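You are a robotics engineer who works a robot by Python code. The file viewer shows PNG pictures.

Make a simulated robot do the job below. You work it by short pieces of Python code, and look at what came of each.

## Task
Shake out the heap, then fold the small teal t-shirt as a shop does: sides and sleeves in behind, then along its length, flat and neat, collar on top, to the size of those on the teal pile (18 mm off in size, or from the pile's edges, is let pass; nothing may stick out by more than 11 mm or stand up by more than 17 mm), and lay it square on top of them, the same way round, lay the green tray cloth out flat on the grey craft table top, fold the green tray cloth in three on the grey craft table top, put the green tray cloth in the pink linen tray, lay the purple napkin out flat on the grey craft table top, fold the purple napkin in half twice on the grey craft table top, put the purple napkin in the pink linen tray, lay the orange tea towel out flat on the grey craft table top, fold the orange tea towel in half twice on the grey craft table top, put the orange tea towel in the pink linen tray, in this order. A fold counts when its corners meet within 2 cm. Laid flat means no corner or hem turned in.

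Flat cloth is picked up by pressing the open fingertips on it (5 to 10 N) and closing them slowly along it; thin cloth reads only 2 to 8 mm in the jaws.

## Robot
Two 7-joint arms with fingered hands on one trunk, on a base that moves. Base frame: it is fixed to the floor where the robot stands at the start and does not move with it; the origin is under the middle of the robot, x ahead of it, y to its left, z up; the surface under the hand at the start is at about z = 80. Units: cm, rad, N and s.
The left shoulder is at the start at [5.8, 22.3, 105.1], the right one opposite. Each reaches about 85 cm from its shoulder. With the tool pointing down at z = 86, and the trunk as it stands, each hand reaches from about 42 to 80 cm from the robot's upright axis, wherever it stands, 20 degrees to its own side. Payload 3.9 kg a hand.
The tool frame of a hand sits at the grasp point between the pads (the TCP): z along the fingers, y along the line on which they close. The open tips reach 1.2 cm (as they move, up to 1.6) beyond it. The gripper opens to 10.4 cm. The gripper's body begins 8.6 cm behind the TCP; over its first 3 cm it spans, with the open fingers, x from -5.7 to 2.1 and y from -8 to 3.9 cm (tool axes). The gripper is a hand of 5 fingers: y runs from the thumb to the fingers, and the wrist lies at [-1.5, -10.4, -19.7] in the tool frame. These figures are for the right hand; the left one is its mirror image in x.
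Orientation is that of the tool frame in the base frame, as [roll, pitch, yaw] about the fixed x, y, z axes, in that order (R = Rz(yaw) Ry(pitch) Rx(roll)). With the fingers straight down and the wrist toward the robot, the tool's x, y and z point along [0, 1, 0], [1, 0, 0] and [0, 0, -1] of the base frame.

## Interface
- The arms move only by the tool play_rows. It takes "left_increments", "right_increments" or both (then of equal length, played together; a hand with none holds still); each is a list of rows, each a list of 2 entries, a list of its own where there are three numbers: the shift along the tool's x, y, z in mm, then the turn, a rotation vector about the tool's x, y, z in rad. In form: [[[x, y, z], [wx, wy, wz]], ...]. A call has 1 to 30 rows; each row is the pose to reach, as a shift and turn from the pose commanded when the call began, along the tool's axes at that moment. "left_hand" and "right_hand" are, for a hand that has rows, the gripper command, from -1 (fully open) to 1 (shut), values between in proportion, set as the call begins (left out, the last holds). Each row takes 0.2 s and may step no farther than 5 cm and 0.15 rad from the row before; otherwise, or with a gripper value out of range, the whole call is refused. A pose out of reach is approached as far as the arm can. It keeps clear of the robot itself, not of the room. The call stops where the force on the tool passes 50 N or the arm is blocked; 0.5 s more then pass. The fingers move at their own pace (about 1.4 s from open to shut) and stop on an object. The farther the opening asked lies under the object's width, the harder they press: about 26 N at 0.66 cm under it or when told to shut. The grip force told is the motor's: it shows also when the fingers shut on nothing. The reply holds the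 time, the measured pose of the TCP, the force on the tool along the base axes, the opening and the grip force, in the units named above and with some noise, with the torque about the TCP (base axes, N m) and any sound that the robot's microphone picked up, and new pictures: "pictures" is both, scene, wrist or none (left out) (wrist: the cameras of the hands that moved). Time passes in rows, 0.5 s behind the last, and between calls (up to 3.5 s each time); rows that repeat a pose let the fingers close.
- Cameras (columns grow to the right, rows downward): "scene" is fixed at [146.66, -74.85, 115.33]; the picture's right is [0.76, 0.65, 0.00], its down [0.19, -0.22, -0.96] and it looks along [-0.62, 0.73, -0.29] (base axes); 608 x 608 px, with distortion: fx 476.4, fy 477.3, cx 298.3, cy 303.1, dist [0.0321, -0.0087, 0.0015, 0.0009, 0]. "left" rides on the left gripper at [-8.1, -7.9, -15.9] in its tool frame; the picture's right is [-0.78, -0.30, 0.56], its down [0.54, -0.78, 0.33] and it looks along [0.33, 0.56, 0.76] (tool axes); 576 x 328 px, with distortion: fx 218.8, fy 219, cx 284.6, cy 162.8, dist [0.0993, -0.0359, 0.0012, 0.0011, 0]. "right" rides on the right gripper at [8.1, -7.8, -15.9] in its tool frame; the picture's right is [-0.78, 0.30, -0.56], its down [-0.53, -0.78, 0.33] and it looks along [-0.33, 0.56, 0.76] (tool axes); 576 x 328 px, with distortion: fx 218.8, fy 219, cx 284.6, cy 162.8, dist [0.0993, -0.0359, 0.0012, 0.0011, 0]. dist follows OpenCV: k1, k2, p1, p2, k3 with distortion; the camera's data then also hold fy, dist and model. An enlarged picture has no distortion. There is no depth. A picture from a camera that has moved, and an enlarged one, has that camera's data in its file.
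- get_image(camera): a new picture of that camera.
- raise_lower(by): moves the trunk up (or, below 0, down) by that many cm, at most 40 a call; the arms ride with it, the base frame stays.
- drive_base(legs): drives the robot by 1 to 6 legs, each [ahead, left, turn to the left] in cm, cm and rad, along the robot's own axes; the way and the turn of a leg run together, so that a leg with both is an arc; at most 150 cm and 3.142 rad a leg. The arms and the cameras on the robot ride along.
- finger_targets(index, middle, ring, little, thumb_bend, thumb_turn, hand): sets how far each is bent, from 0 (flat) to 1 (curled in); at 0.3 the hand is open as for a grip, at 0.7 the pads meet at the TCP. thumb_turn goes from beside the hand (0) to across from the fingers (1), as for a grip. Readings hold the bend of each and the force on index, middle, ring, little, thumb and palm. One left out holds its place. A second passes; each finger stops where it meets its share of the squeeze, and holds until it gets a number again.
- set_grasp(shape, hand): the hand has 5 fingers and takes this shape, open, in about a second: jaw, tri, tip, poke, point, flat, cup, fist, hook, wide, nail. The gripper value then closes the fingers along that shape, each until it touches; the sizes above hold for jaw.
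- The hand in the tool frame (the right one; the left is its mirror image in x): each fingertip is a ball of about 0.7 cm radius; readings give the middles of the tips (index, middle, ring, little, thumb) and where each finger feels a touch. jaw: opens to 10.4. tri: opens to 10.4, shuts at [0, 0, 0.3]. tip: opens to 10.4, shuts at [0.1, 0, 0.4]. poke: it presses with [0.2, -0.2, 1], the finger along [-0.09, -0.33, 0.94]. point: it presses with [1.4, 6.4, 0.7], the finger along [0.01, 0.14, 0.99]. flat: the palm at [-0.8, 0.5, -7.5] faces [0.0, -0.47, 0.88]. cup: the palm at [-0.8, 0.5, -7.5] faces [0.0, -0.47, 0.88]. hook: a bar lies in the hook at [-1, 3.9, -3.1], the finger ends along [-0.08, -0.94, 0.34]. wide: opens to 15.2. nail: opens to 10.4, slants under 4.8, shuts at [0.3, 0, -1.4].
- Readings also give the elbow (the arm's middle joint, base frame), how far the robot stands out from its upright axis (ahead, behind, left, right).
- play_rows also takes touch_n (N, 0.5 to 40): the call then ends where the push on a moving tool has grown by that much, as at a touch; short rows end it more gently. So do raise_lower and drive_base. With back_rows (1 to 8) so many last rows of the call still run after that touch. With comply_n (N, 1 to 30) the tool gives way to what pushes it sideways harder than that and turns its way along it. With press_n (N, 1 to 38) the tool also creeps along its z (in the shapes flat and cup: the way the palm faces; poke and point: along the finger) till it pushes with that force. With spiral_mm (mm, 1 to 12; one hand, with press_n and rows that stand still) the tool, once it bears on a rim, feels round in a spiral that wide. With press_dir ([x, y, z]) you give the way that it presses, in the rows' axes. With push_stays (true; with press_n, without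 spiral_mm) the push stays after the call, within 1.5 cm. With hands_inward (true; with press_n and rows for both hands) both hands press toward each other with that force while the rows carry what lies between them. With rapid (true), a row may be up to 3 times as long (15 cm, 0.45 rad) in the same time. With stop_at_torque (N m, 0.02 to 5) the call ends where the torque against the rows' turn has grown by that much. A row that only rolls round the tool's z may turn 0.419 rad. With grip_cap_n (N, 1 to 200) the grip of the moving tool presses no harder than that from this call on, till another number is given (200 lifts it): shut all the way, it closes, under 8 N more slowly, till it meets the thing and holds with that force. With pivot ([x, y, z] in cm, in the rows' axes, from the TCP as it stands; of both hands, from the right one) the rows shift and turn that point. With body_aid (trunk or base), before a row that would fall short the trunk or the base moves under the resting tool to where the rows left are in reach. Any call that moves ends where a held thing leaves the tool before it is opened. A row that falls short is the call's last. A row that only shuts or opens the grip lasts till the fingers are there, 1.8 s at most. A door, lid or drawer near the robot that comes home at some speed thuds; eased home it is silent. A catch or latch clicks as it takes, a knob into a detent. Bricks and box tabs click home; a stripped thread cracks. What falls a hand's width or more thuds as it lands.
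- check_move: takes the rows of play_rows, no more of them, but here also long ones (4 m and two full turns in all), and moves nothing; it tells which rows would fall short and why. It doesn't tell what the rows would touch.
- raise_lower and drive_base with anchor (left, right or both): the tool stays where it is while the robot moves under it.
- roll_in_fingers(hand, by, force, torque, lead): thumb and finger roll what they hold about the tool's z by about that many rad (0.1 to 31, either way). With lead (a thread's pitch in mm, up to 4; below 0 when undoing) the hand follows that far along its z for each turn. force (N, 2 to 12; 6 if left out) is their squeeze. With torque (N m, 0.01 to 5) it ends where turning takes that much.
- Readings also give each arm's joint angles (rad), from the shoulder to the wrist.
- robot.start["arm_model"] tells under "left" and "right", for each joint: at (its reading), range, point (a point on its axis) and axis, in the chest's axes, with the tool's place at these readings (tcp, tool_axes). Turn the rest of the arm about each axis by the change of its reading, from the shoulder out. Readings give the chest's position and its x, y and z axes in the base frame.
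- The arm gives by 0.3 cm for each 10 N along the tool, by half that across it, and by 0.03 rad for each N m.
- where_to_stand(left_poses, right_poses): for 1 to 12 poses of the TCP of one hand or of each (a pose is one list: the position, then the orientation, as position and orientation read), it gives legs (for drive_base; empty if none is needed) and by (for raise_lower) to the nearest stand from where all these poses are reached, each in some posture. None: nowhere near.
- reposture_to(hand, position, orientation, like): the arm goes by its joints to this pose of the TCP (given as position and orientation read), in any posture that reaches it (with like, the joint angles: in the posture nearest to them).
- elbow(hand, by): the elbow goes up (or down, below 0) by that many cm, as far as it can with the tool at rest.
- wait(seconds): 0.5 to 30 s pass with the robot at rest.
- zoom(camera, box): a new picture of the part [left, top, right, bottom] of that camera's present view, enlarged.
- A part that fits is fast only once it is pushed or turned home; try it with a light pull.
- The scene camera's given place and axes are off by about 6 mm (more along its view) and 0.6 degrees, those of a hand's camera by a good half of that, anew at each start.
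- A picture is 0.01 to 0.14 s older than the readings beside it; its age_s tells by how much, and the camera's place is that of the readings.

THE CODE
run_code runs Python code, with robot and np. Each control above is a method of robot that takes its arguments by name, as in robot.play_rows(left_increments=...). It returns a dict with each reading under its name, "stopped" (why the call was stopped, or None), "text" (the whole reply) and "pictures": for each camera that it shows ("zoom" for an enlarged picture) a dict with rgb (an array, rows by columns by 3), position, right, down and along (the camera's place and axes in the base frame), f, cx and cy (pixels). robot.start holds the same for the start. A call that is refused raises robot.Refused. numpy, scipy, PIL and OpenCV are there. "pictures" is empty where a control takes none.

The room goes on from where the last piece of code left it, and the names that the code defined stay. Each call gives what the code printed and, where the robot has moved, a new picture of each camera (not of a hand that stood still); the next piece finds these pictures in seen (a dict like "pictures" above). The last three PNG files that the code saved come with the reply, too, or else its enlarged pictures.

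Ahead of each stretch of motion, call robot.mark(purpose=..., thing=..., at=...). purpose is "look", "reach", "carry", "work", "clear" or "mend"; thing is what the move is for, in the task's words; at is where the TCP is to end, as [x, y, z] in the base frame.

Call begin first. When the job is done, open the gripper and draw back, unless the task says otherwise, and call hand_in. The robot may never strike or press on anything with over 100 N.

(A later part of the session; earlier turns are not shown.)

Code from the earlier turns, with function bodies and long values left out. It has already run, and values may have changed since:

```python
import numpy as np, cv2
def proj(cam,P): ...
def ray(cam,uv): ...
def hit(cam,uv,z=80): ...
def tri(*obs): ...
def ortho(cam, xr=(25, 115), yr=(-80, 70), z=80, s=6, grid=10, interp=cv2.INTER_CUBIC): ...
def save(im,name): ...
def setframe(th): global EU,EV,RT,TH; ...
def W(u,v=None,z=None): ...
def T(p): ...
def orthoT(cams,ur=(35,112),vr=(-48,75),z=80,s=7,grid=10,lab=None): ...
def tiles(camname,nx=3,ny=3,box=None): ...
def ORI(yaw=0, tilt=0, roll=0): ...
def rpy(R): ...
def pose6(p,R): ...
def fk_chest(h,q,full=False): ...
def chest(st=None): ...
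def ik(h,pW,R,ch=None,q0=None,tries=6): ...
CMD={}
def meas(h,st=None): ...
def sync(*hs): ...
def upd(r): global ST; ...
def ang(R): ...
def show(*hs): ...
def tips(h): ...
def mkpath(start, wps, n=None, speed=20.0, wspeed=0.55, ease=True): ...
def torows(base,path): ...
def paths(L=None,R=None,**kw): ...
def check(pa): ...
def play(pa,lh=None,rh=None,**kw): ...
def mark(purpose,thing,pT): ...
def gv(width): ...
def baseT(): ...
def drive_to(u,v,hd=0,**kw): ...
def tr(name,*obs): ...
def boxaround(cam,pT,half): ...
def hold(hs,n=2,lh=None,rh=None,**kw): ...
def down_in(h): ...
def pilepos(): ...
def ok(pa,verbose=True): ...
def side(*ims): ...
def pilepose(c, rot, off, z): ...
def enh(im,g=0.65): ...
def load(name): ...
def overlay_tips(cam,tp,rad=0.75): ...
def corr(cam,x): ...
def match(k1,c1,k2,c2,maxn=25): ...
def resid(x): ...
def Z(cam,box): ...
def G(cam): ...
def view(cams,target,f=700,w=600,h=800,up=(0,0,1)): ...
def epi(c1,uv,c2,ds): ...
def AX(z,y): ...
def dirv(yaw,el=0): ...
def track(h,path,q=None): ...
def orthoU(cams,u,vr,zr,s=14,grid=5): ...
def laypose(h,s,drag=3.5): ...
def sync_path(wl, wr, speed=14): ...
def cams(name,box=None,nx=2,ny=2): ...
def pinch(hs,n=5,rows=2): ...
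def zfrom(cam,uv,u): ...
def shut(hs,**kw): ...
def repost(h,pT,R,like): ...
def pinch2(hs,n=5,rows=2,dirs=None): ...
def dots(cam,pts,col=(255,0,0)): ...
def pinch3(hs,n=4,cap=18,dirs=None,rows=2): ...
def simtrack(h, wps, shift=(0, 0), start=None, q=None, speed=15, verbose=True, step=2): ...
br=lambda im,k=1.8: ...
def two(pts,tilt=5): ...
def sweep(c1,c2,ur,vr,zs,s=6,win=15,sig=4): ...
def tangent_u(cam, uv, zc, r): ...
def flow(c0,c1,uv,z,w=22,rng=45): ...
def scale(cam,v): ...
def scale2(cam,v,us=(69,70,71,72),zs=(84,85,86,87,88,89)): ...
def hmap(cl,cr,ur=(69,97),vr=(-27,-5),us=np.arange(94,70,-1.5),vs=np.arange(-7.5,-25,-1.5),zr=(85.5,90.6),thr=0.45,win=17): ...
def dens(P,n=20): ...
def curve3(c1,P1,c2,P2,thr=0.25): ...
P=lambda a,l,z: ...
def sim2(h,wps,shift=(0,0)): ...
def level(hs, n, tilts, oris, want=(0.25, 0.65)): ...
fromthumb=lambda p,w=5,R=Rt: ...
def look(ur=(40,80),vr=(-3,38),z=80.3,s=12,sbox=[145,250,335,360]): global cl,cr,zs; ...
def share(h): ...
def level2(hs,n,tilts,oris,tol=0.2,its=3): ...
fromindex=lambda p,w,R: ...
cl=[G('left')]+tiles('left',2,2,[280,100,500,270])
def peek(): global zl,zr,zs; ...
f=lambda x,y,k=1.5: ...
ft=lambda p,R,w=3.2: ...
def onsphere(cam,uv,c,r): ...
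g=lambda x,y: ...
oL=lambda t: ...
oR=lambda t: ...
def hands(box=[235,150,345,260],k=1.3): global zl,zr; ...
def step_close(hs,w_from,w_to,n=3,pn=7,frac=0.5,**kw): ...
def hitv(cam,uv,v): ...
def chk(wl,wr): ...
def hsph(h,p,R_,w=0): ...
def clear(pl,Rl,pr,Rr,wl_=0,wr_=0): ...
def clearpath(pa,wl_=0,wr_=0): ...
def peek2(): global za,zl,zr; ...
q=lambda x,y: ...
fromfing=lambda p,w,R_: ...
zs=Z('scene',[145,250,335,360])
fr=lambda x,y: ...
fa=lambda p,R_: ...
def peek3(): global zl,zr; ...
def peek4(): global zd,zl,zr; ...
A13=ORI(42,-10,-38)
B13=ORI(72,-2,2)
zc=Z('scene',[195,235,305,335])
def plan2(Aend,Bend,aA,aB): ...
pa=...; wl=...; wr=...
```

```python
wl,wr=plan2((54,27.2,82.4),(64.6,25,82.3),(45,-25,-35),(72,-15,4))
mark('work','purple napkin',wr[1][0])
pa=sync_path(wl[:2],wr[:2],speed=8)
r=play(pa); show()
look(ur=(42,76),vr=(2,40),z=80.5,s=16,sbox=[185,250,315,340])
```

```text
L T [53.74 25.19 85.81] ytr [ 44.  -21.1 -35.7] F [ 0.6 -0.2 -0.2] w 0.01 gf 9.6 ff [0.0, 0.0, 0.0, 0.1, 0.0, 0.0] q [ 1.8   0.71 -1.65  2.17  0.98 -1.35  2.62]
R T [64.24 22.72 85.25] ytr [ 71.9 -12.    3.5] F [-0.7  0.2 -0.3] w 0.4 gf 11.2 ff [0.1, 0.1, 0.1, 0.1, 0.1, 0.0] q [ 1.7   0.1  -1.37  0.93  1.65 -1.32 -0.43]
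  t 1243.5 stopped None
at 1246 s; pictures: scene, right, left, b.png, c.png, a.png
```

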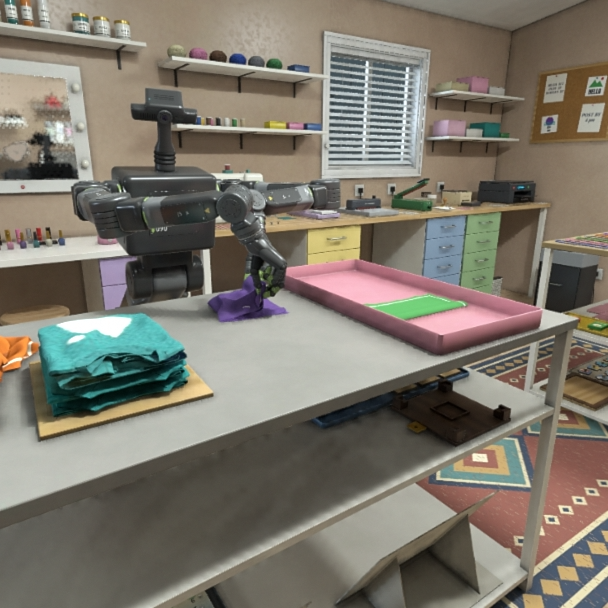

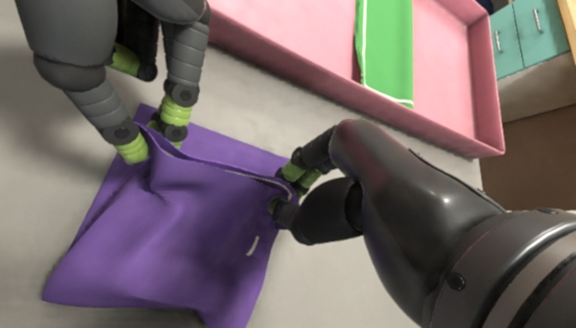

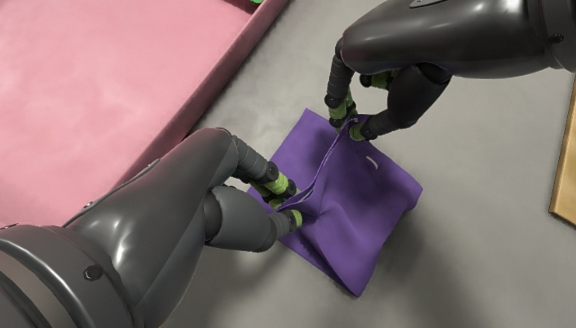

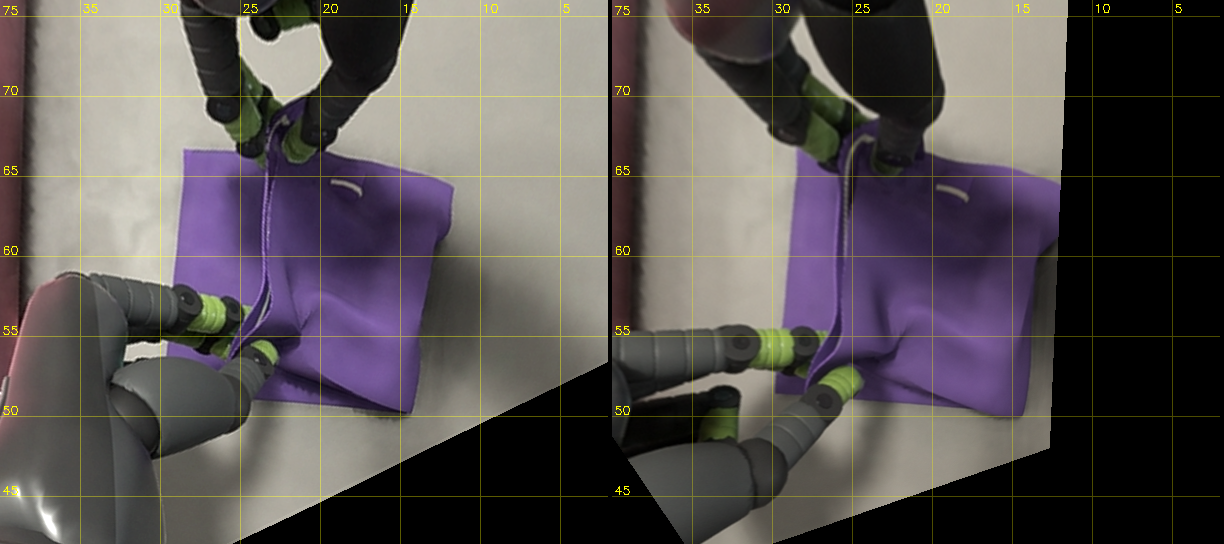

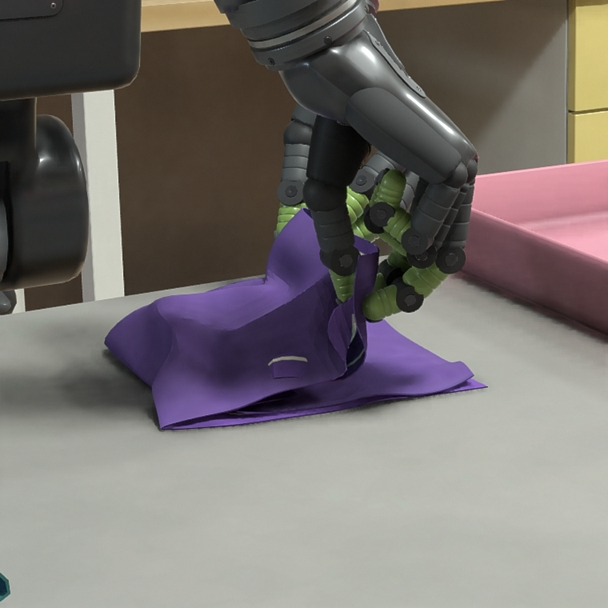

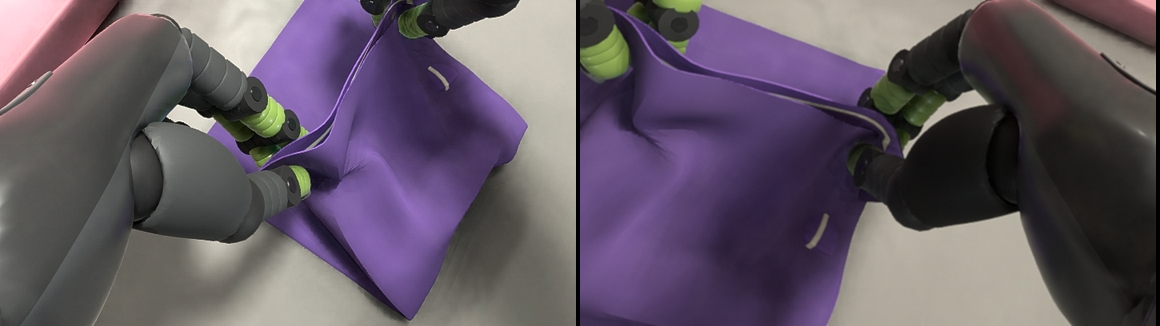

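```python
mark('work','purple napkin',(64.6,25.2,82.2))
pa=sync_path([(np.array([53.9,27.1,82.4]),ORI(45,-25,-35))],[(np.array([64.6,25.2,82.2]),ORI(72,-15,4))],speed=6)
ok(pa); clearpath(pa)
r=play(pa); show()
look(ur=(42,76),vr=(2,40),z=80.5,s=16,sbox=[200,265,300,340])
```

```text
OK
clearance (2.3, 21, 21) row 3 of 4
L T [54.01 27.14 82.3 ] ytr [ 45.1 -25.  -34.9] F [3.  0.2 0.5] w 0.01 gf 10.3 ff [0.0, 0.0, 0.0, 0.0, 0.1, 0.0] q [ 1.73  0.78 -1.69  2.14  0.97 -1.24  2.59]
R T [64.87 25.2  81.96] ytr [ 72.  -15.1   4.1] F [-2.7  0.2  1. ] w 0.42 gf 10.9 ff [0.1, 0.0, 0.0, 0.0, 0.0, 0.0] q [ 1.68 -0.04 -1.43  0.73  1.66 -1.31 -0.48]
  t 1246.9 stopped None
at 1249 s; pictures: scene, right, left, b.png, c.png, a.png
```

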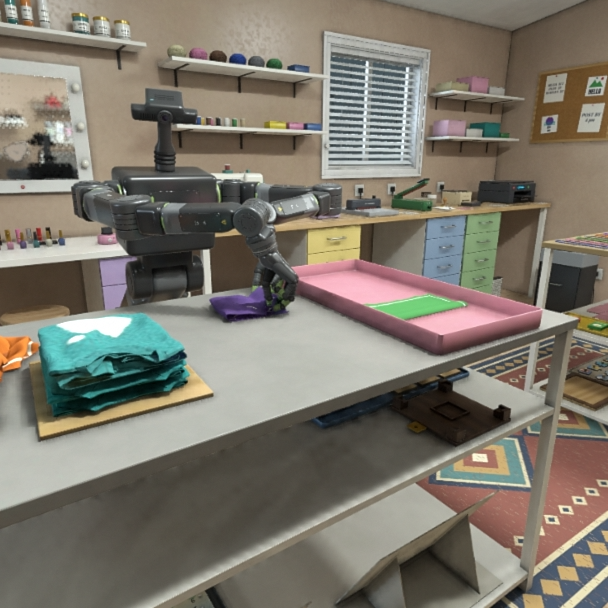

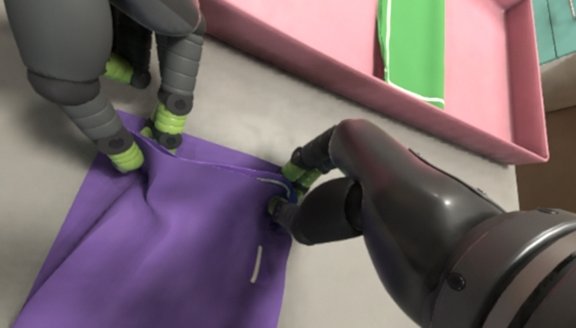

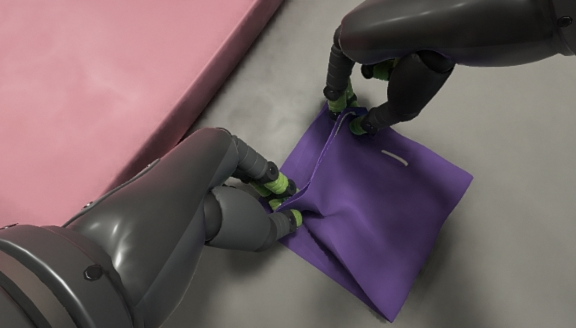

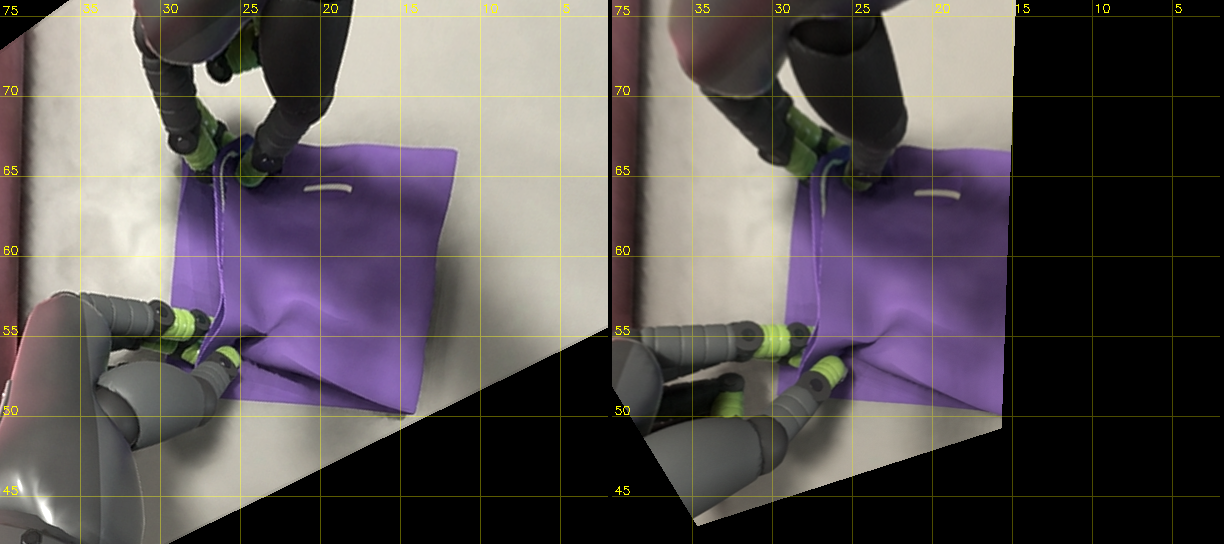

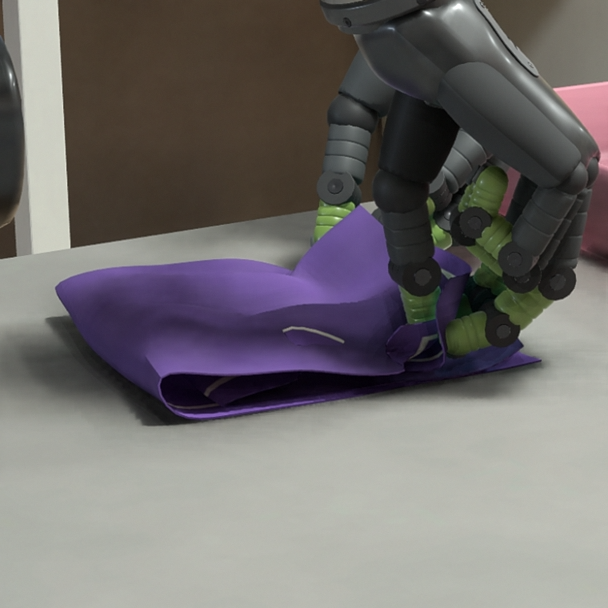

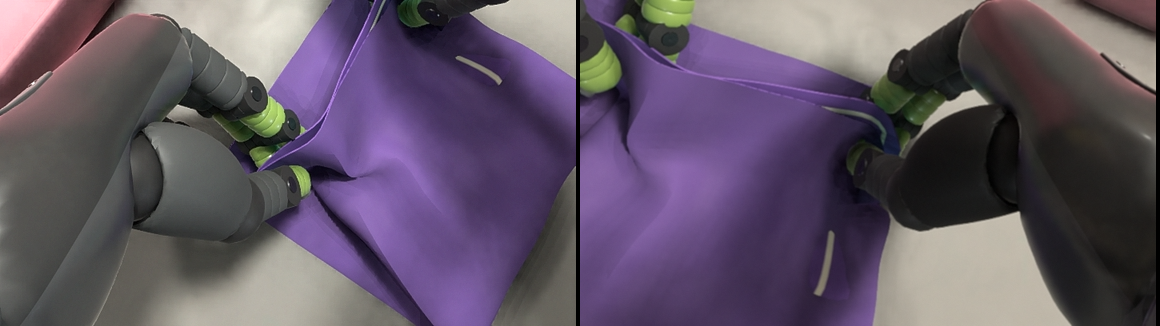

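```python
zl=Z('left',[300,80,400,160]); zr=Z('right',[230,140,330,220]); za=Z('scene',[245,285,300,325])
zl2=Z('left',[240,160,340,240]); zr2=Z('right',[100,100,200,180])
print(zl['rgb'].shape,zr['rgb'].shape,za['rgb'].shape)
save(np.vstack([br(zl['rgb'],1.7),br(zr['rgb'],1.9)]),'a.png'); save(np.vstack([br(zl2['rgb'],1.7),br(zr2['rgb'],1.9)]),'b.png'); save(br(za['rgb'],1.3),'c.png')
```

```text
(326, 576, 3) (326, 576, 3) (608, 608, 3)
at 1253 s; pictures: a.png, b.png, c.png
```

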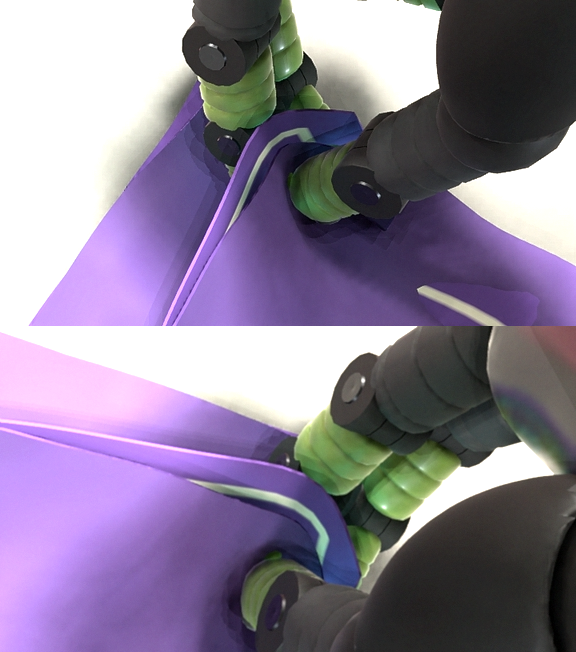

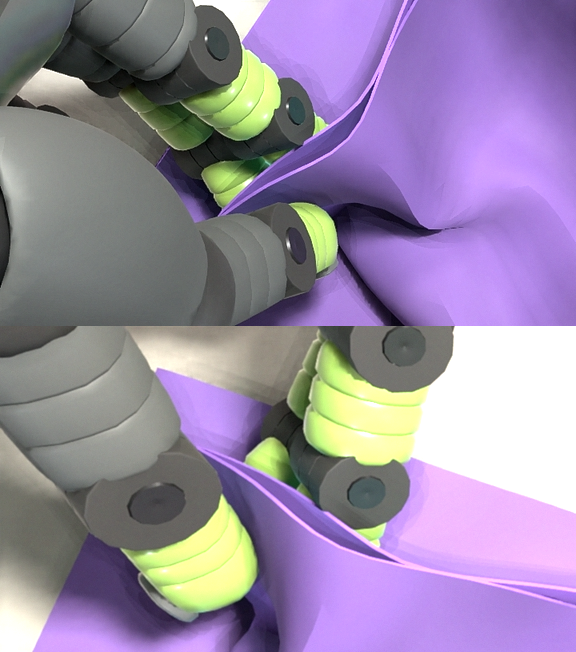

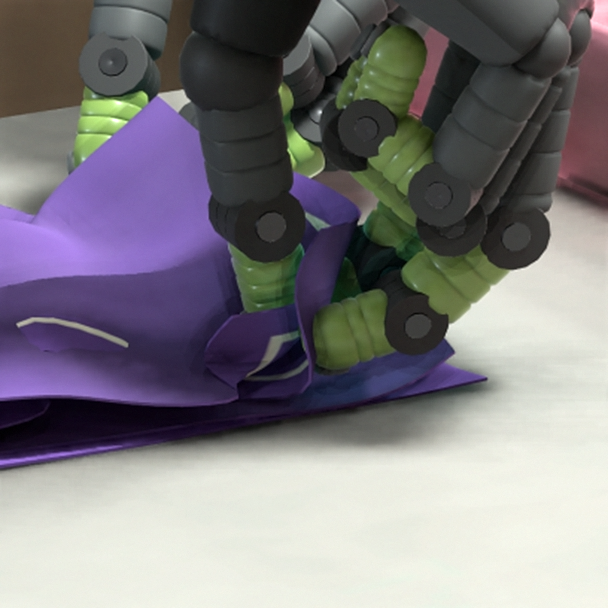

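```python
tr('hem bend',(zl,(272,114)),(zr,(325,160)))
tr('hem bend3',(zl,(272,114)),(za,(360,215)))
tr('inner corner',(zl,(358,114)),(za,(300,245)))
tr('outer corner?',(zl,(405,205)),(za,(207,352)))
tr('stripe end',(zl,(228,232)),(zr,(188,155)))
print('low corner',T(hit(za,(487,379),80.1)).round(2),T(hit(zl,(200,80),80.2)).round(2))
print('near low corner',T(hit(zl2,(166,150),80.4)).round(2),T(hit(zr2,(158,44),80.4)).round(2))
curve3(zl,[(215,220),(190,275),(166,322)],zr,[(300,140),(200,123),(100,107),(0,95)],0.4)
curve3(zl2,[(250,192),(300,148),(350,112),(375,85),(400,25)],zr2,[(205,122),(270,150),(340,200),(400,235),(500,256),(575,265)],0.3)
tr('far crease',(cl[0],(473,177)),(zs,(160,380)))
tr('near crease',(cl[0],(392,322)),(zs,(57,285)))
```

```text
hem bend [64.51 26.81 83.48] [0.02 0.02]
hem bend3 [64.45 26.87 83.64] [0.04 0.04]
inner corner [65.52 24.95 83.53] [0.15 0.15]
outer corner? [65.46 22.49 81.46] [0.02 0.02]
stripe end [61.79 26.38 82.91] [0.05 0.05]
low corner [66.66 28.86 80.1 ] [66.43 28.51 80.2 ]
near low corner [53.75 29.59 80.4 ] [51.34 29.68 80.4 ]
(215, 220) [[61.4, 26.9, 83.9]]
(190, 275) [[60.0, 26.8, 83.9]]
(166, 322) [[58.9, 26.7, 83.6]]
(250, 192) [[53.7, 27.6, 83.3]]
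(300, 148) [[55.0, 27.2, 83.0]]
(350, 112) [[56.1, 26.7, 83.6]]
(375, 85) [[56.8, 26.5, 84.1]]
(400, 25) [[58.2, 26.6, 83.8]]
far crease [65.69 12.58 81.82] [0.06 0.06]
near crease [50.34 14.83 81.45] [0.09 0.09]
at 1253 s; pictures: none, as the robot has not moved
```

```python
za=Z('scene',[222,295,262,325]); zb=Z('scene',[252,295,292,325])
save(br(za['rgb'],1.6),'a.png'); save(br(zb['rgb'],1.6),'b.png')
zl=Z('left',[340,100,490,200]); save(br(zl['rgb'],1.5),'c.png')
```

```text
at 1258 s; pictures: a.png, b.png, c.png
```

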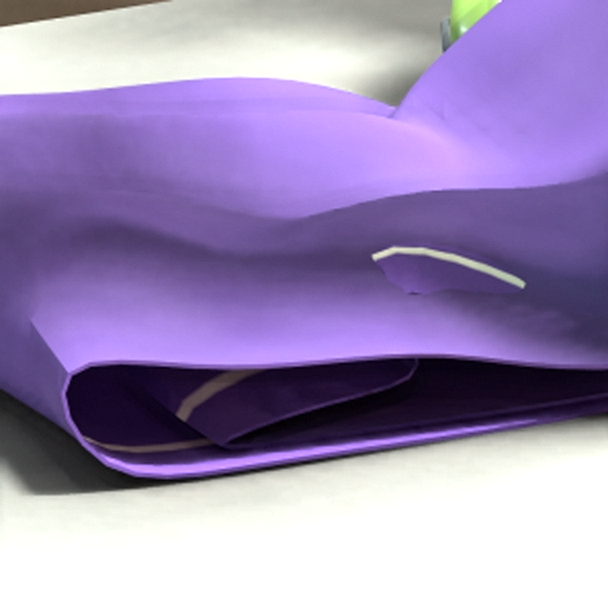

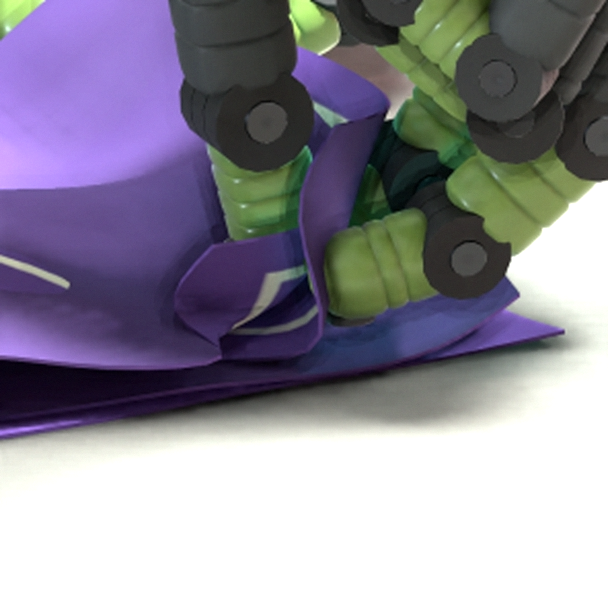

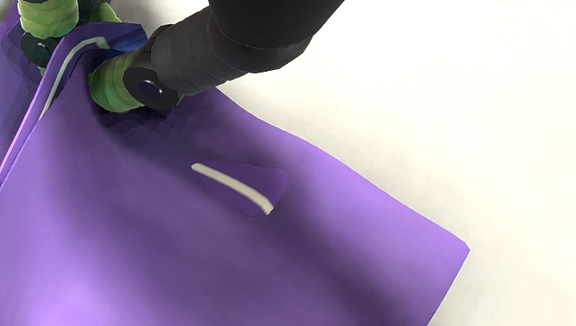

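```python
RA=ORI(45,-25,-35); RB=ORI(72,-15,4)
mark('work','purple napkin',(64.8,26.5,82.1))
pa=sync_path([(np.array([53.95,27.6,82.3]),RA)],[(np.array([64.8,26.5,82.1]),RB)],speed=3)
clearpath(pa); r=play(pa); show()
za=Z('scene',[222,285,292,330]); save(br(za['rgb'],1.4),'a.png')
cl=[G('left')]+tiles('left',2,1,[220,0,576,328]); cr=[G('right')]+tiles('right',2,1,[0,0,360,328])
save(side(br(orthoT(cl,(45,72),(8,35),81,s=20,grid=5),1.2),orthoT(cr,(45,72),(8,35),81,s=20,grid=5)),'b.png')
```

```text
clearance (1.8, 21, 21) row 2 of 3
L T [54.08 27.74 82.13] ytr [ 45.1 -25.  -34.9] F [ 3.8 -0.3 -0.6] w 0.01 gf 10.0 ff [0.0, 0.1, 0.1, 0.0, 0.1, 0.1] q [ 1.73  0.8  -1.69  2.14  0.96 -1.24  2.58]
R T [64.93 26.36 81.67] ytr [ 72.  -15.1   4.1] F [-3.3 -1.   1.6] w 0.42 gf 11.0 ff [0.0, 0.1, 0.0, 0.0, 0.0, 0.1] q [ 1.68 -0.09 -1.43  0.66  1.65 -1.31 -0.5 ]
  t 1258.8 stopped None
at 1259 s; pictures: scene, right, left, a.png, b.png
```

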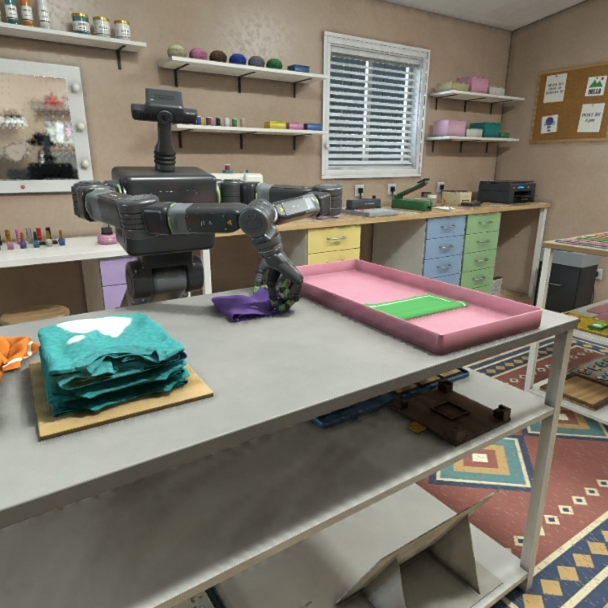

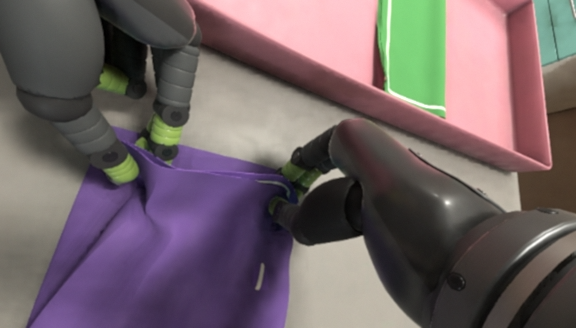

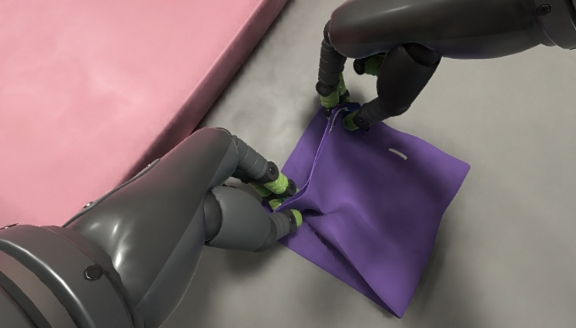

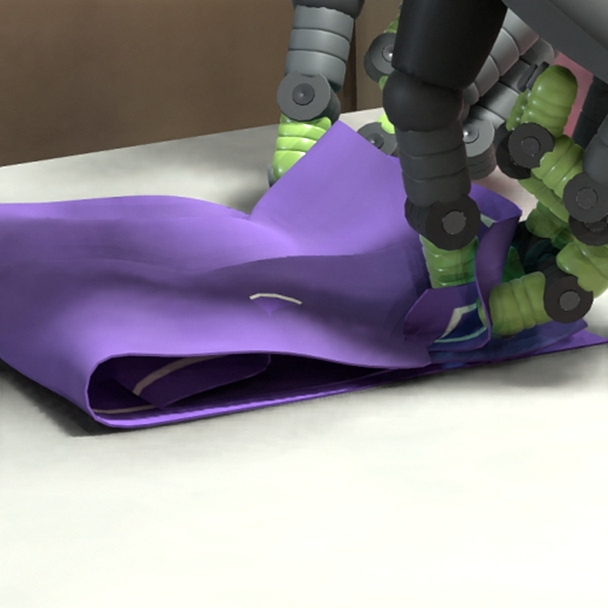

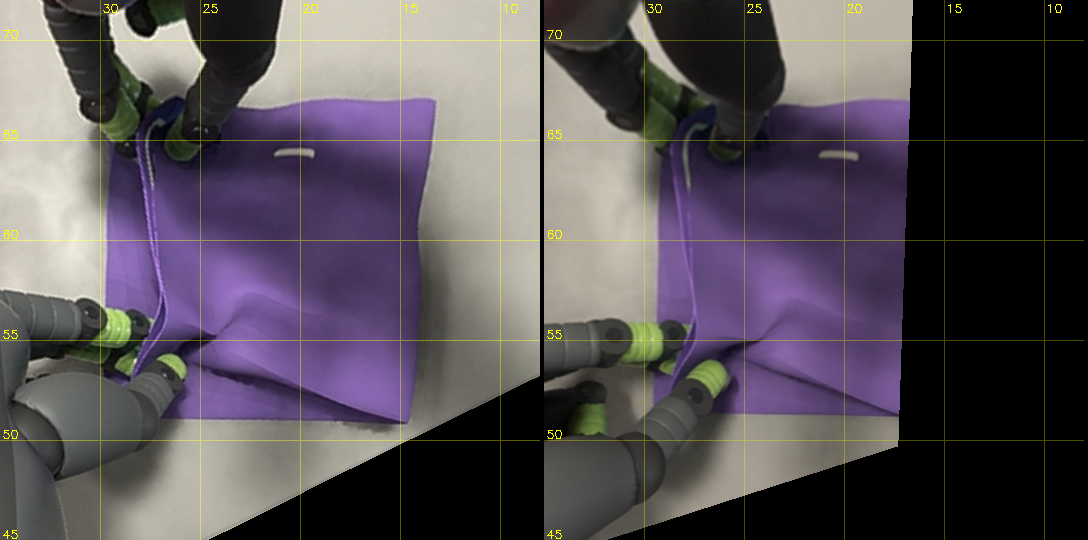

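```python
RB=ORI(72,-15,4)
wl=[(np.array([53.9,27.7,82.7]),RA),(np.array([53.2,28.0,82.7]),ORI(45,-23,-35))]
wr=[(np.array([64.6,26.3,82.9]),RB),(np.array([64.2,27.5,82.9]),ORI(72,-15,6))]
pa=sync_path(wl,wr,speed=3)
mark('work','purple napkin',wr[-1][0])
if clearpath(pa)>1.2 and ok(pa):
    r=play(pa); show()
    za=Z('scene',[226,285,296,330]); save(br(za['rgb'],1.4),'a.png')
    cl=[G('left')]+tiles('left',2,1,[220,0,576,328]); cr=[G('right')]+tiles('right',2,1,[0,0,360,328])
    save(side(br(orthoT(cl,(45,72),(8,35),81,s=20,grid=5),1.2),orthoT(cr,(45,72),(8,35),81,s=20,grid=5)),'b.png')
```

```text
clearance (1.9, 21, 21) row 0 of 4
OK
  off right [ 0.13 -0.07 -0.48] 0.007
L T [53.37 28.3  82.68] ytr [ 45.1 -23.1 -35.3] F [ 4.4  0.4 -0.4] w 0.01 gf 10.4 ff [0.1, 0.1, 0.0, 0.0, 0.0, 0.0] q [ 1.74  0.81 -1.69  2.19  0.93 -1.27  2.6 ]
R T [64.33 27.43 82.42] ytr [ 71.9 -15.4   6.2] F [-3.8 -0.8  1.5] w 0.42 gf 11.5 ff [0.1, 0.0, 0.0, 0.0, 0.1, 0.0] q [ 1.69 -0.13 -1.4   0.61  1.66 -1.34 -0.5 ]
  t 1260.6 stopped None
at 1262 s; pictures: scene, right, left, a.png, b.png
```

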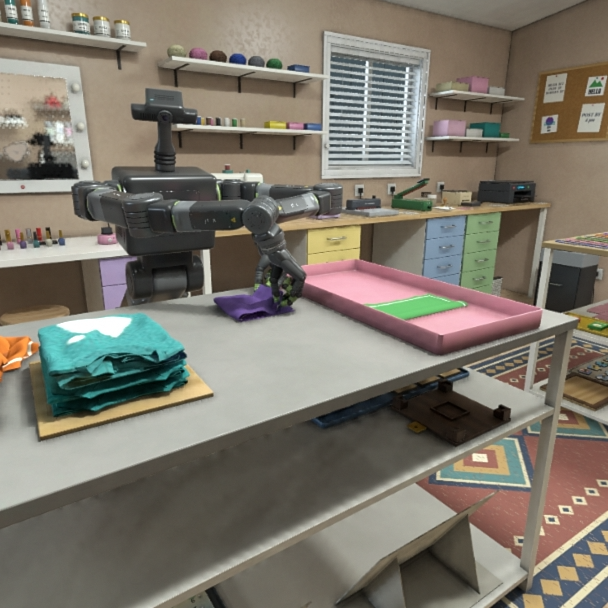

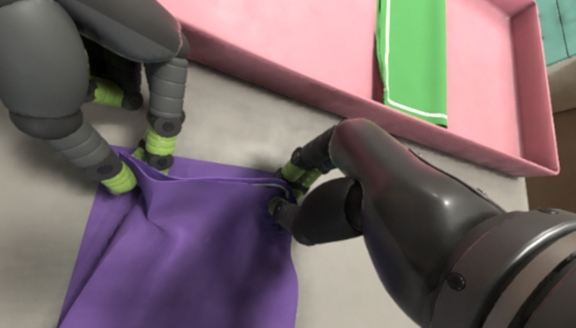

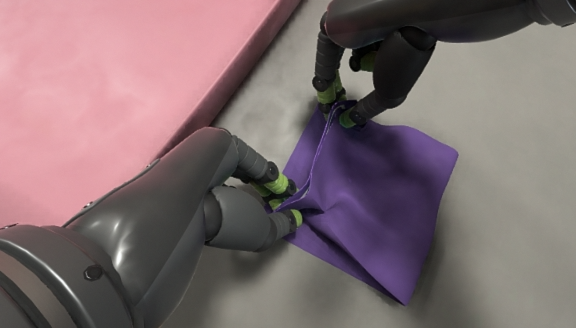

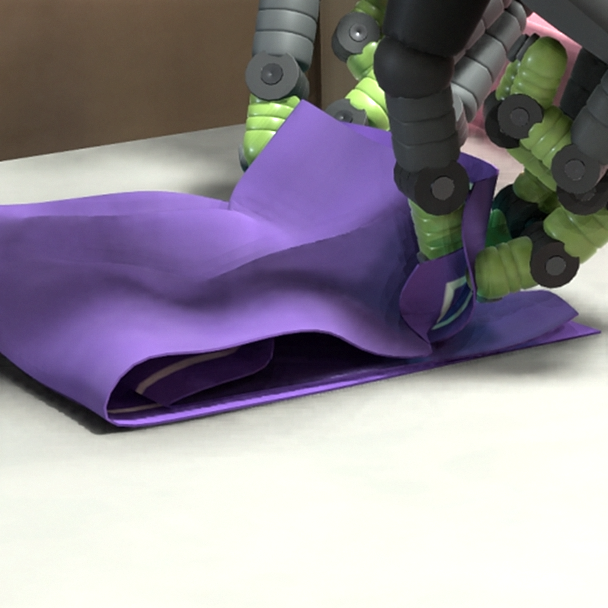

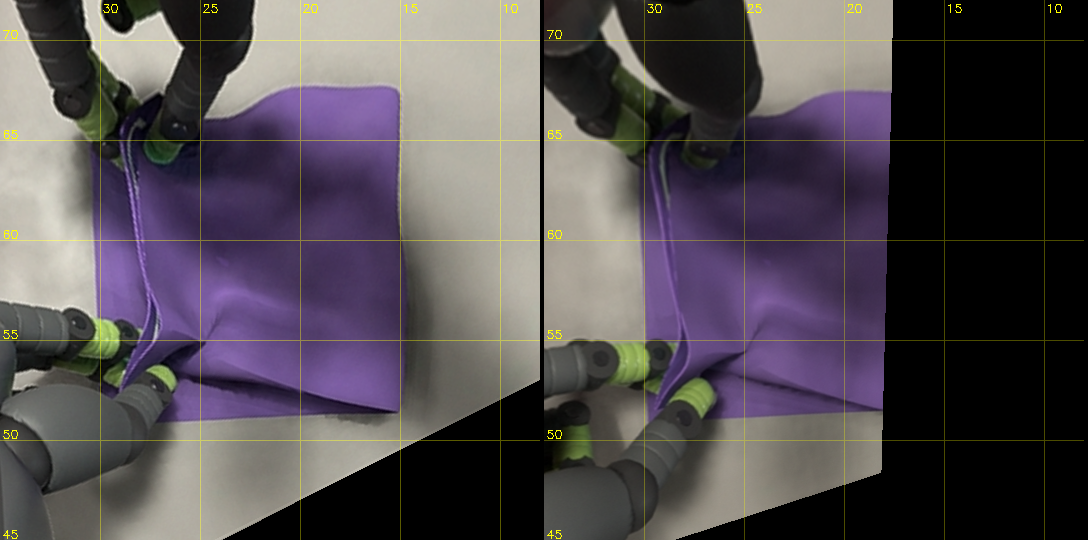

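```python
RA=ORI(45,-23,-35); RB=ORI(72,-15,6)
A=T(CMD['left'][0]); B=T(CMD['right'][0])
wl=[(A+[0.3,1.1,0.1],RA),(A+[0.3,2.6,1.0],RA),(A+[0,3.6,4],RA)]
wr=[(B+[0.3,1.1,0.3],RB),(B+[0.6,2.4,1.2],RB),(B+[1.0,3.2,4.2],RB)]
pa=sync_path(wl,wr,speed=4)
print(len(pa['left']),clearpath(pa,2.4,2.4),ok(pa))
mark('clear','purple napkin',wr[-1][0])
p1=sync_path(wl[:1],wr[:1],speed=1.6); print(len(p1['left']))
r=play(p1,lh=gv(2.4),rh=gv(2.4)); 
r=play(sync_path(wl[1:],wr[1:],speed=5)); show()
za=Z('scene',[205,275,305,335]); save(br(za['rgb'],1.4),'a.png')
cl=[G('left')]+tiles('left',2,1,[220,0,576,328]); cr=[G('right')]+tiles('right',2,1,[0,0,360,328])
save(side(br(orthoT(cl,(45,72),(10,37),81,s=20,grid=5),1.2),orthoT(cr,(45,72),(10,37),81,s=20,grid=5)),'b.png')
```

```text
clearance (2.3, 21, 21) row 0 of 9
right hand would fall short: row 8, 9 (row 8: joint 2 at its end (1 is at the shoulder); short by 0.8 cm and 0.0 rad; the last pose is in reach with the trunk moved by -5.0 cm; with body_aid the robot looks for a place from which the rows are in reach)
9 2.3 False
5
L T [53.11 31.82 86.44] ytr [ 45.  -23.  -35.2] F [ 0.2 -0.   0. ] w 2.45 gf 0.0 ff [0.0, 0.1, 0.1, 0.0, 0.0, 0.0] q [ 1.85  0.94 -1.67  2.22  1.07 -1.26  2.48]
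R T [65.26 30.45 86.7 ] ytr [ 71.7 -15.    5.6] F [ 1.5 -0.6  0.2] w 2.26 gf 0.1 ff [0.1, 0.1, 0.0, 0.0, 0.0, 0.1] q [ 1.76 -0.42 -0.68  0.13  1.02 -1.45 -0.71]
  t 1270.8 stopped None
at 1271 s; pictures: scene, right, left, a.png, b.png
```

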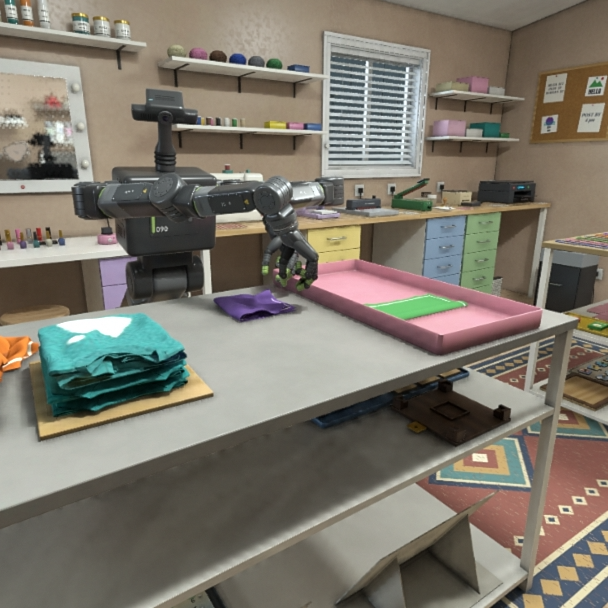

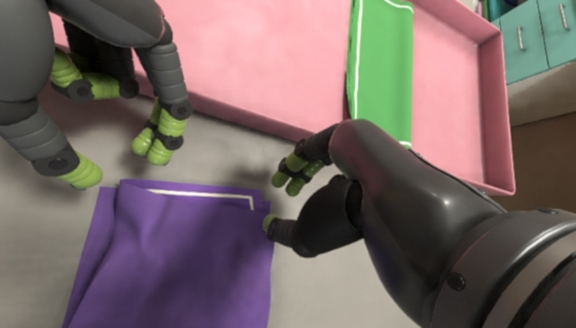

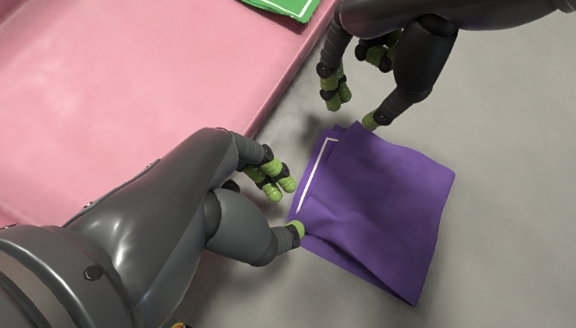

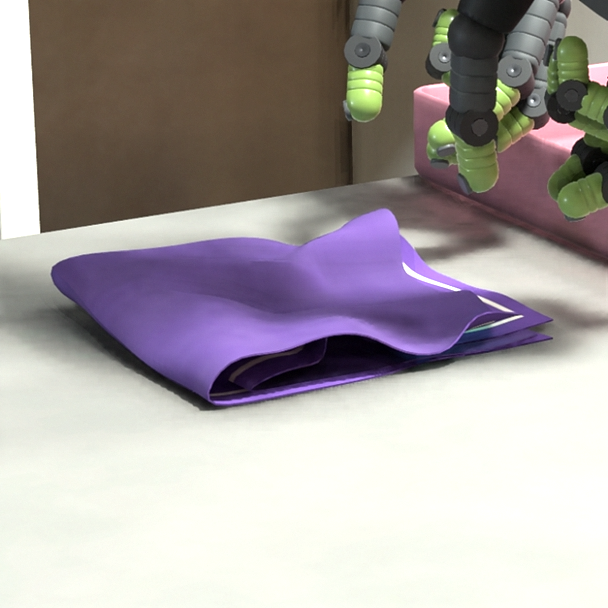

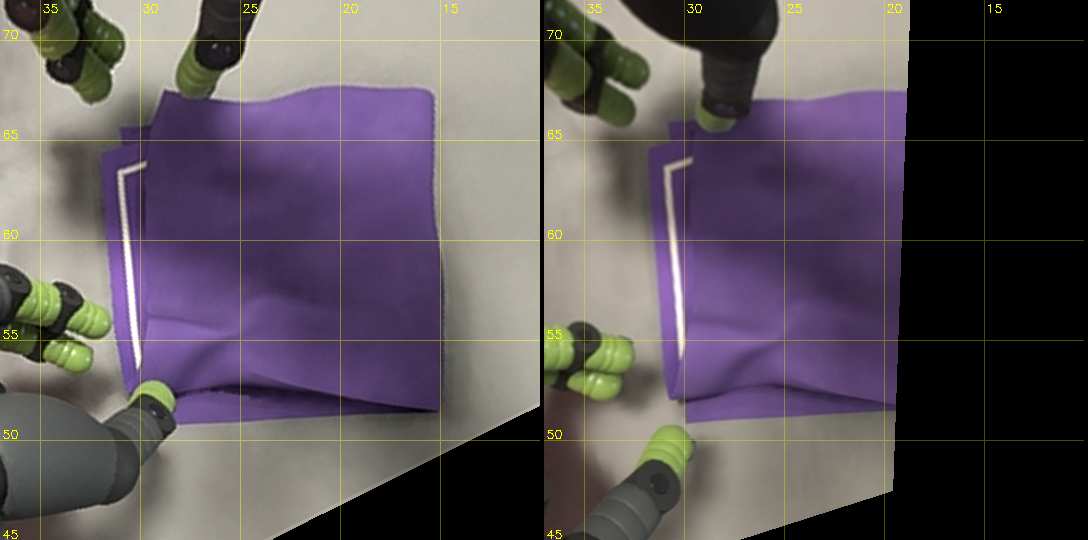

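```python
zl=Z('left',[305,105,385,160]); zr=Z('right',[215,175,295,230]); za=Z('scene',[268,295,302,322]); zb=Z('scene',[232,298,278,328])
save(np.vstack([br(zl['rgb'],1.9),br(zr['rgb'],1.9)]),'a.png'); save(br(za['rgb'],1.5),'b.png'); save(br(zb['rgb'],1.6),'c.png')
```

```text
at 1271 s; pictures: a.png, b.png, c.png
```

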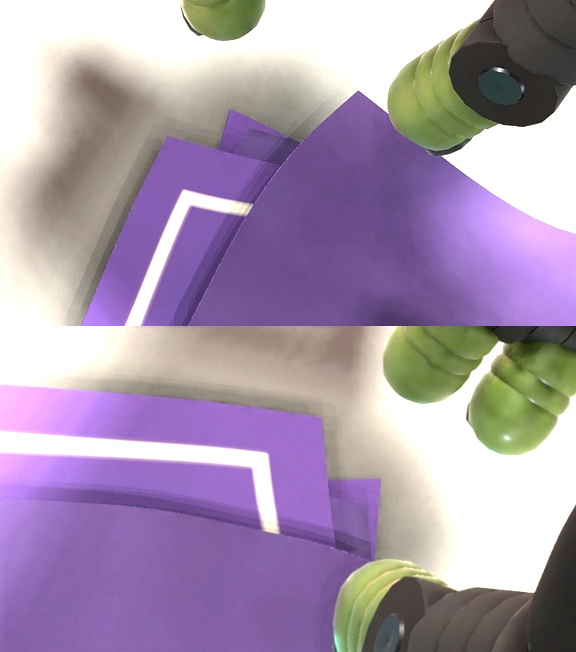

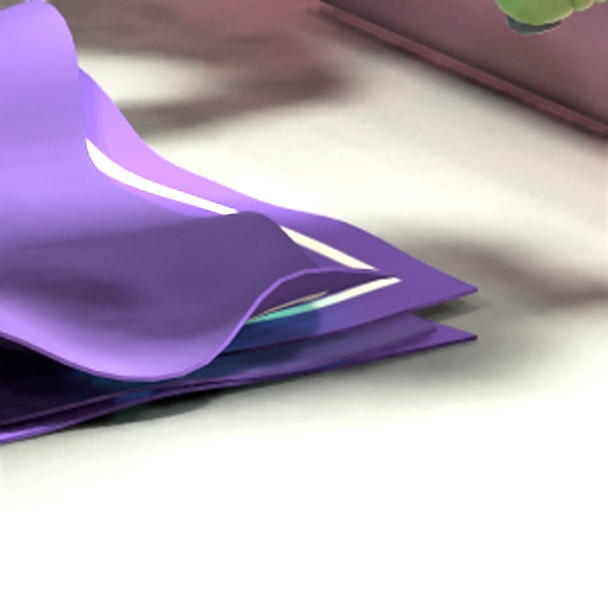

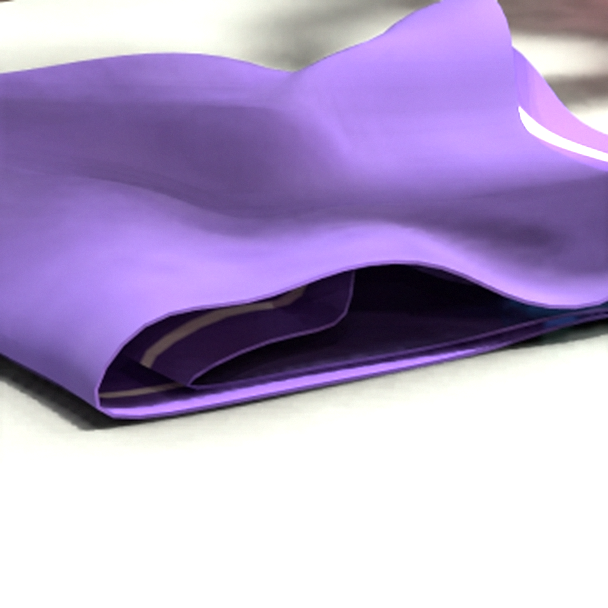

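```python
c1=tr('L1',(zl,(230,110)),(zr,(381,152)),(za,(477,337)))
c2=tr('L2',(zl,(247,129)),(zr,(368,178)),(za,(438,328)))
c3=tr('L3',(zl,(167,137)),(zr,(322,91)),(za,(478,291)))
c4=tr('L4',(zl,(358,91)),(za,(387,273)))
tr('L4b',(zl,(358,91)),(za,(305,271)))
cs=[c1,c2,c3,c4]
print(np.round([[np.linalg.norm((a-b)[:2]) for a in cs] for b in cs],1))
curve3(zl,[(300,140),(275,172),(250,203),(225,250),(190,322)],zr,[(372,232),(340,220),(280,205),(200,188),(100,176),(0,170)],0.3)
zl3=Z('left',[350,110,470,200]); save(br(zl3['rgb'],1.5),'a.png')
```

```text
L1 [66.32 30.94 79.94] [0.13 0.05 0.13]
L2 [66.05 30.41 80.1 ] [0.14 0.08 0.11]
L3 [64.88 31.89 80.16] [0.13 0.05 0.12]
L4 [67.14 28.88 81.57] [0.03 0.03]
L4b [66.72 28.37 81.67] [0.59 0.59]
[[0.  0.6 1.7 2.2]
 [0.6 0.  1.9 1.9]
 [1.7 1.9 0.  3.8]
 [2.2 1.9 3.8 0. ]]
(300, 140) [[65.5, 29.4, 81.5]]
(275, 172) [[64.8, 29.6, 81.1]]
(250, 203) [[64.1, 29.6, 80.7]]
(225, 250) [[62.7, 29.7, 81.0]]
(190, 322) [[61.0, 29.7, 81.0]]
at 1271 s; pictures: a.png
```

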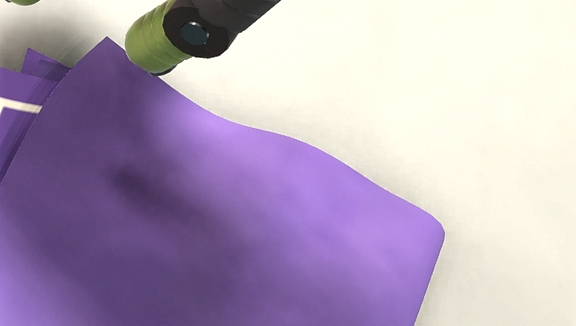

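```python
RF=ORI(-105,18,0)
pt=fromthumb((64.2,31.4,83.0),3.5,RF); print(pt)
wl=[(np.array([54,36,93.]),ORI(10,-8,-20)),(np.array([60,36,93.]),ORI(-55,10,-5)),(pt+[0,1,3.5],ORI(-98,17,0)),(pt,RF)]
wr=[(np.array([62,22,92.]),ORI(62,-5,0)),(np.array([56,13,95.]),ORI(42,5,0)),(np.array([53,10,95.]),ORI(30,10,0)),(np.array([52,10,95.]),ORI(28,10,0))]
pa=sync_path(wl,wr,speed=16); print(len(pa['left'])); ok(pa); clearpath(pa,3.5,2.4)
print(sim2('left',wl)); print(sim2('right',wr))
def rimclear(h,pa,w):
    m=9
    for p,R_ in pa[h]:
        S,r_=hsph(h,T(p),R_,w)
        for v0 in (38.6,70.2):
            d=np.hypot(S[:,1]-v0,np.maximum(S[:,2]-84.4,0))-r_; d=d[S[:,0]>38]; 
            if len(d): m=min(m,d.min())
        d=np.hypot(S[:,0]-40.3,np.maximum(S[:,2]-84.4,0))-r_; d=d[(S[:,1]>37)&(S[:,1]<72)]
        if len(d): m=min(m,d.min())
    return round(float(m),1)
print('rim',rimclear('left',pa,3.5))
for y,t in [(-105,18),(-105,25),(-120,10),(-120,25),(-135,10)]:
    R_=ORI(y,t,0); p=fromthumb((66.2,28.2,81.1),3.5,R_)
    print(y,t,sim2('left',wl+[(p,R_)])[::3],rimclear('left',{'left':[(W(p),R_)]},3.5))
```

```text
[63.61 29.21 84.03]
29
OK
clearance (3.6, 21, 21) row 0 of 29
(np.float64(0.0), array([ 1.56,  0.43, -1.66,  0.82,  1.11, -1.51, -1.49]), array([ 2.02,  1.05, -1.29,  2.21,  2.26, -0.91,  2.4 ]), array([ 1.56,  0.43, -1.29,  0.82,  2.26, -1.51, -1.49]), array([40., 53., 99.]))
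(np.float64(0.0), array([ 1.1 , -0.28, -0.71,  0.51,  0.74, -1.93, -0.54]), array([ 1.63,  0.34, -0.42,  2.21,  0.99, -1.55,  0.46]), array([ 1.1 ,  0.33, -0.43,  2.21,  0.74, -1.93,  0.46]), array([ 36., -13.,  87.]))
rim 2.4
-105 18 (np.float64(0.0), array([ 1.57,  0.27, -1.3 ,  0.58,  2.25, -1.53, -1.57])) 5.0
-105 25 (np.float64(0.0), array([ 1.54,  0.24, -1.25,  0.47,  2.32, -1.59, -1.65])) 3.8
-120 10 (np.float64(0.18), array([ 1.66, -0.  , -1.43,  0.13,  2.18, -1.8 , -1.9 ])) 6.3
-120 25 (np.float64(1.84), array([ 1.61,  0.06, -1.31,  0.13,  2.29, -1.85, -1.91])) 4.3
-135 10 (np.float64(1.75), array([ 1.67, -0.03, -1.46,  0.13,  2.14, -1.91, -2.09])) 6.9
at 1271 s; pictures: scene
```

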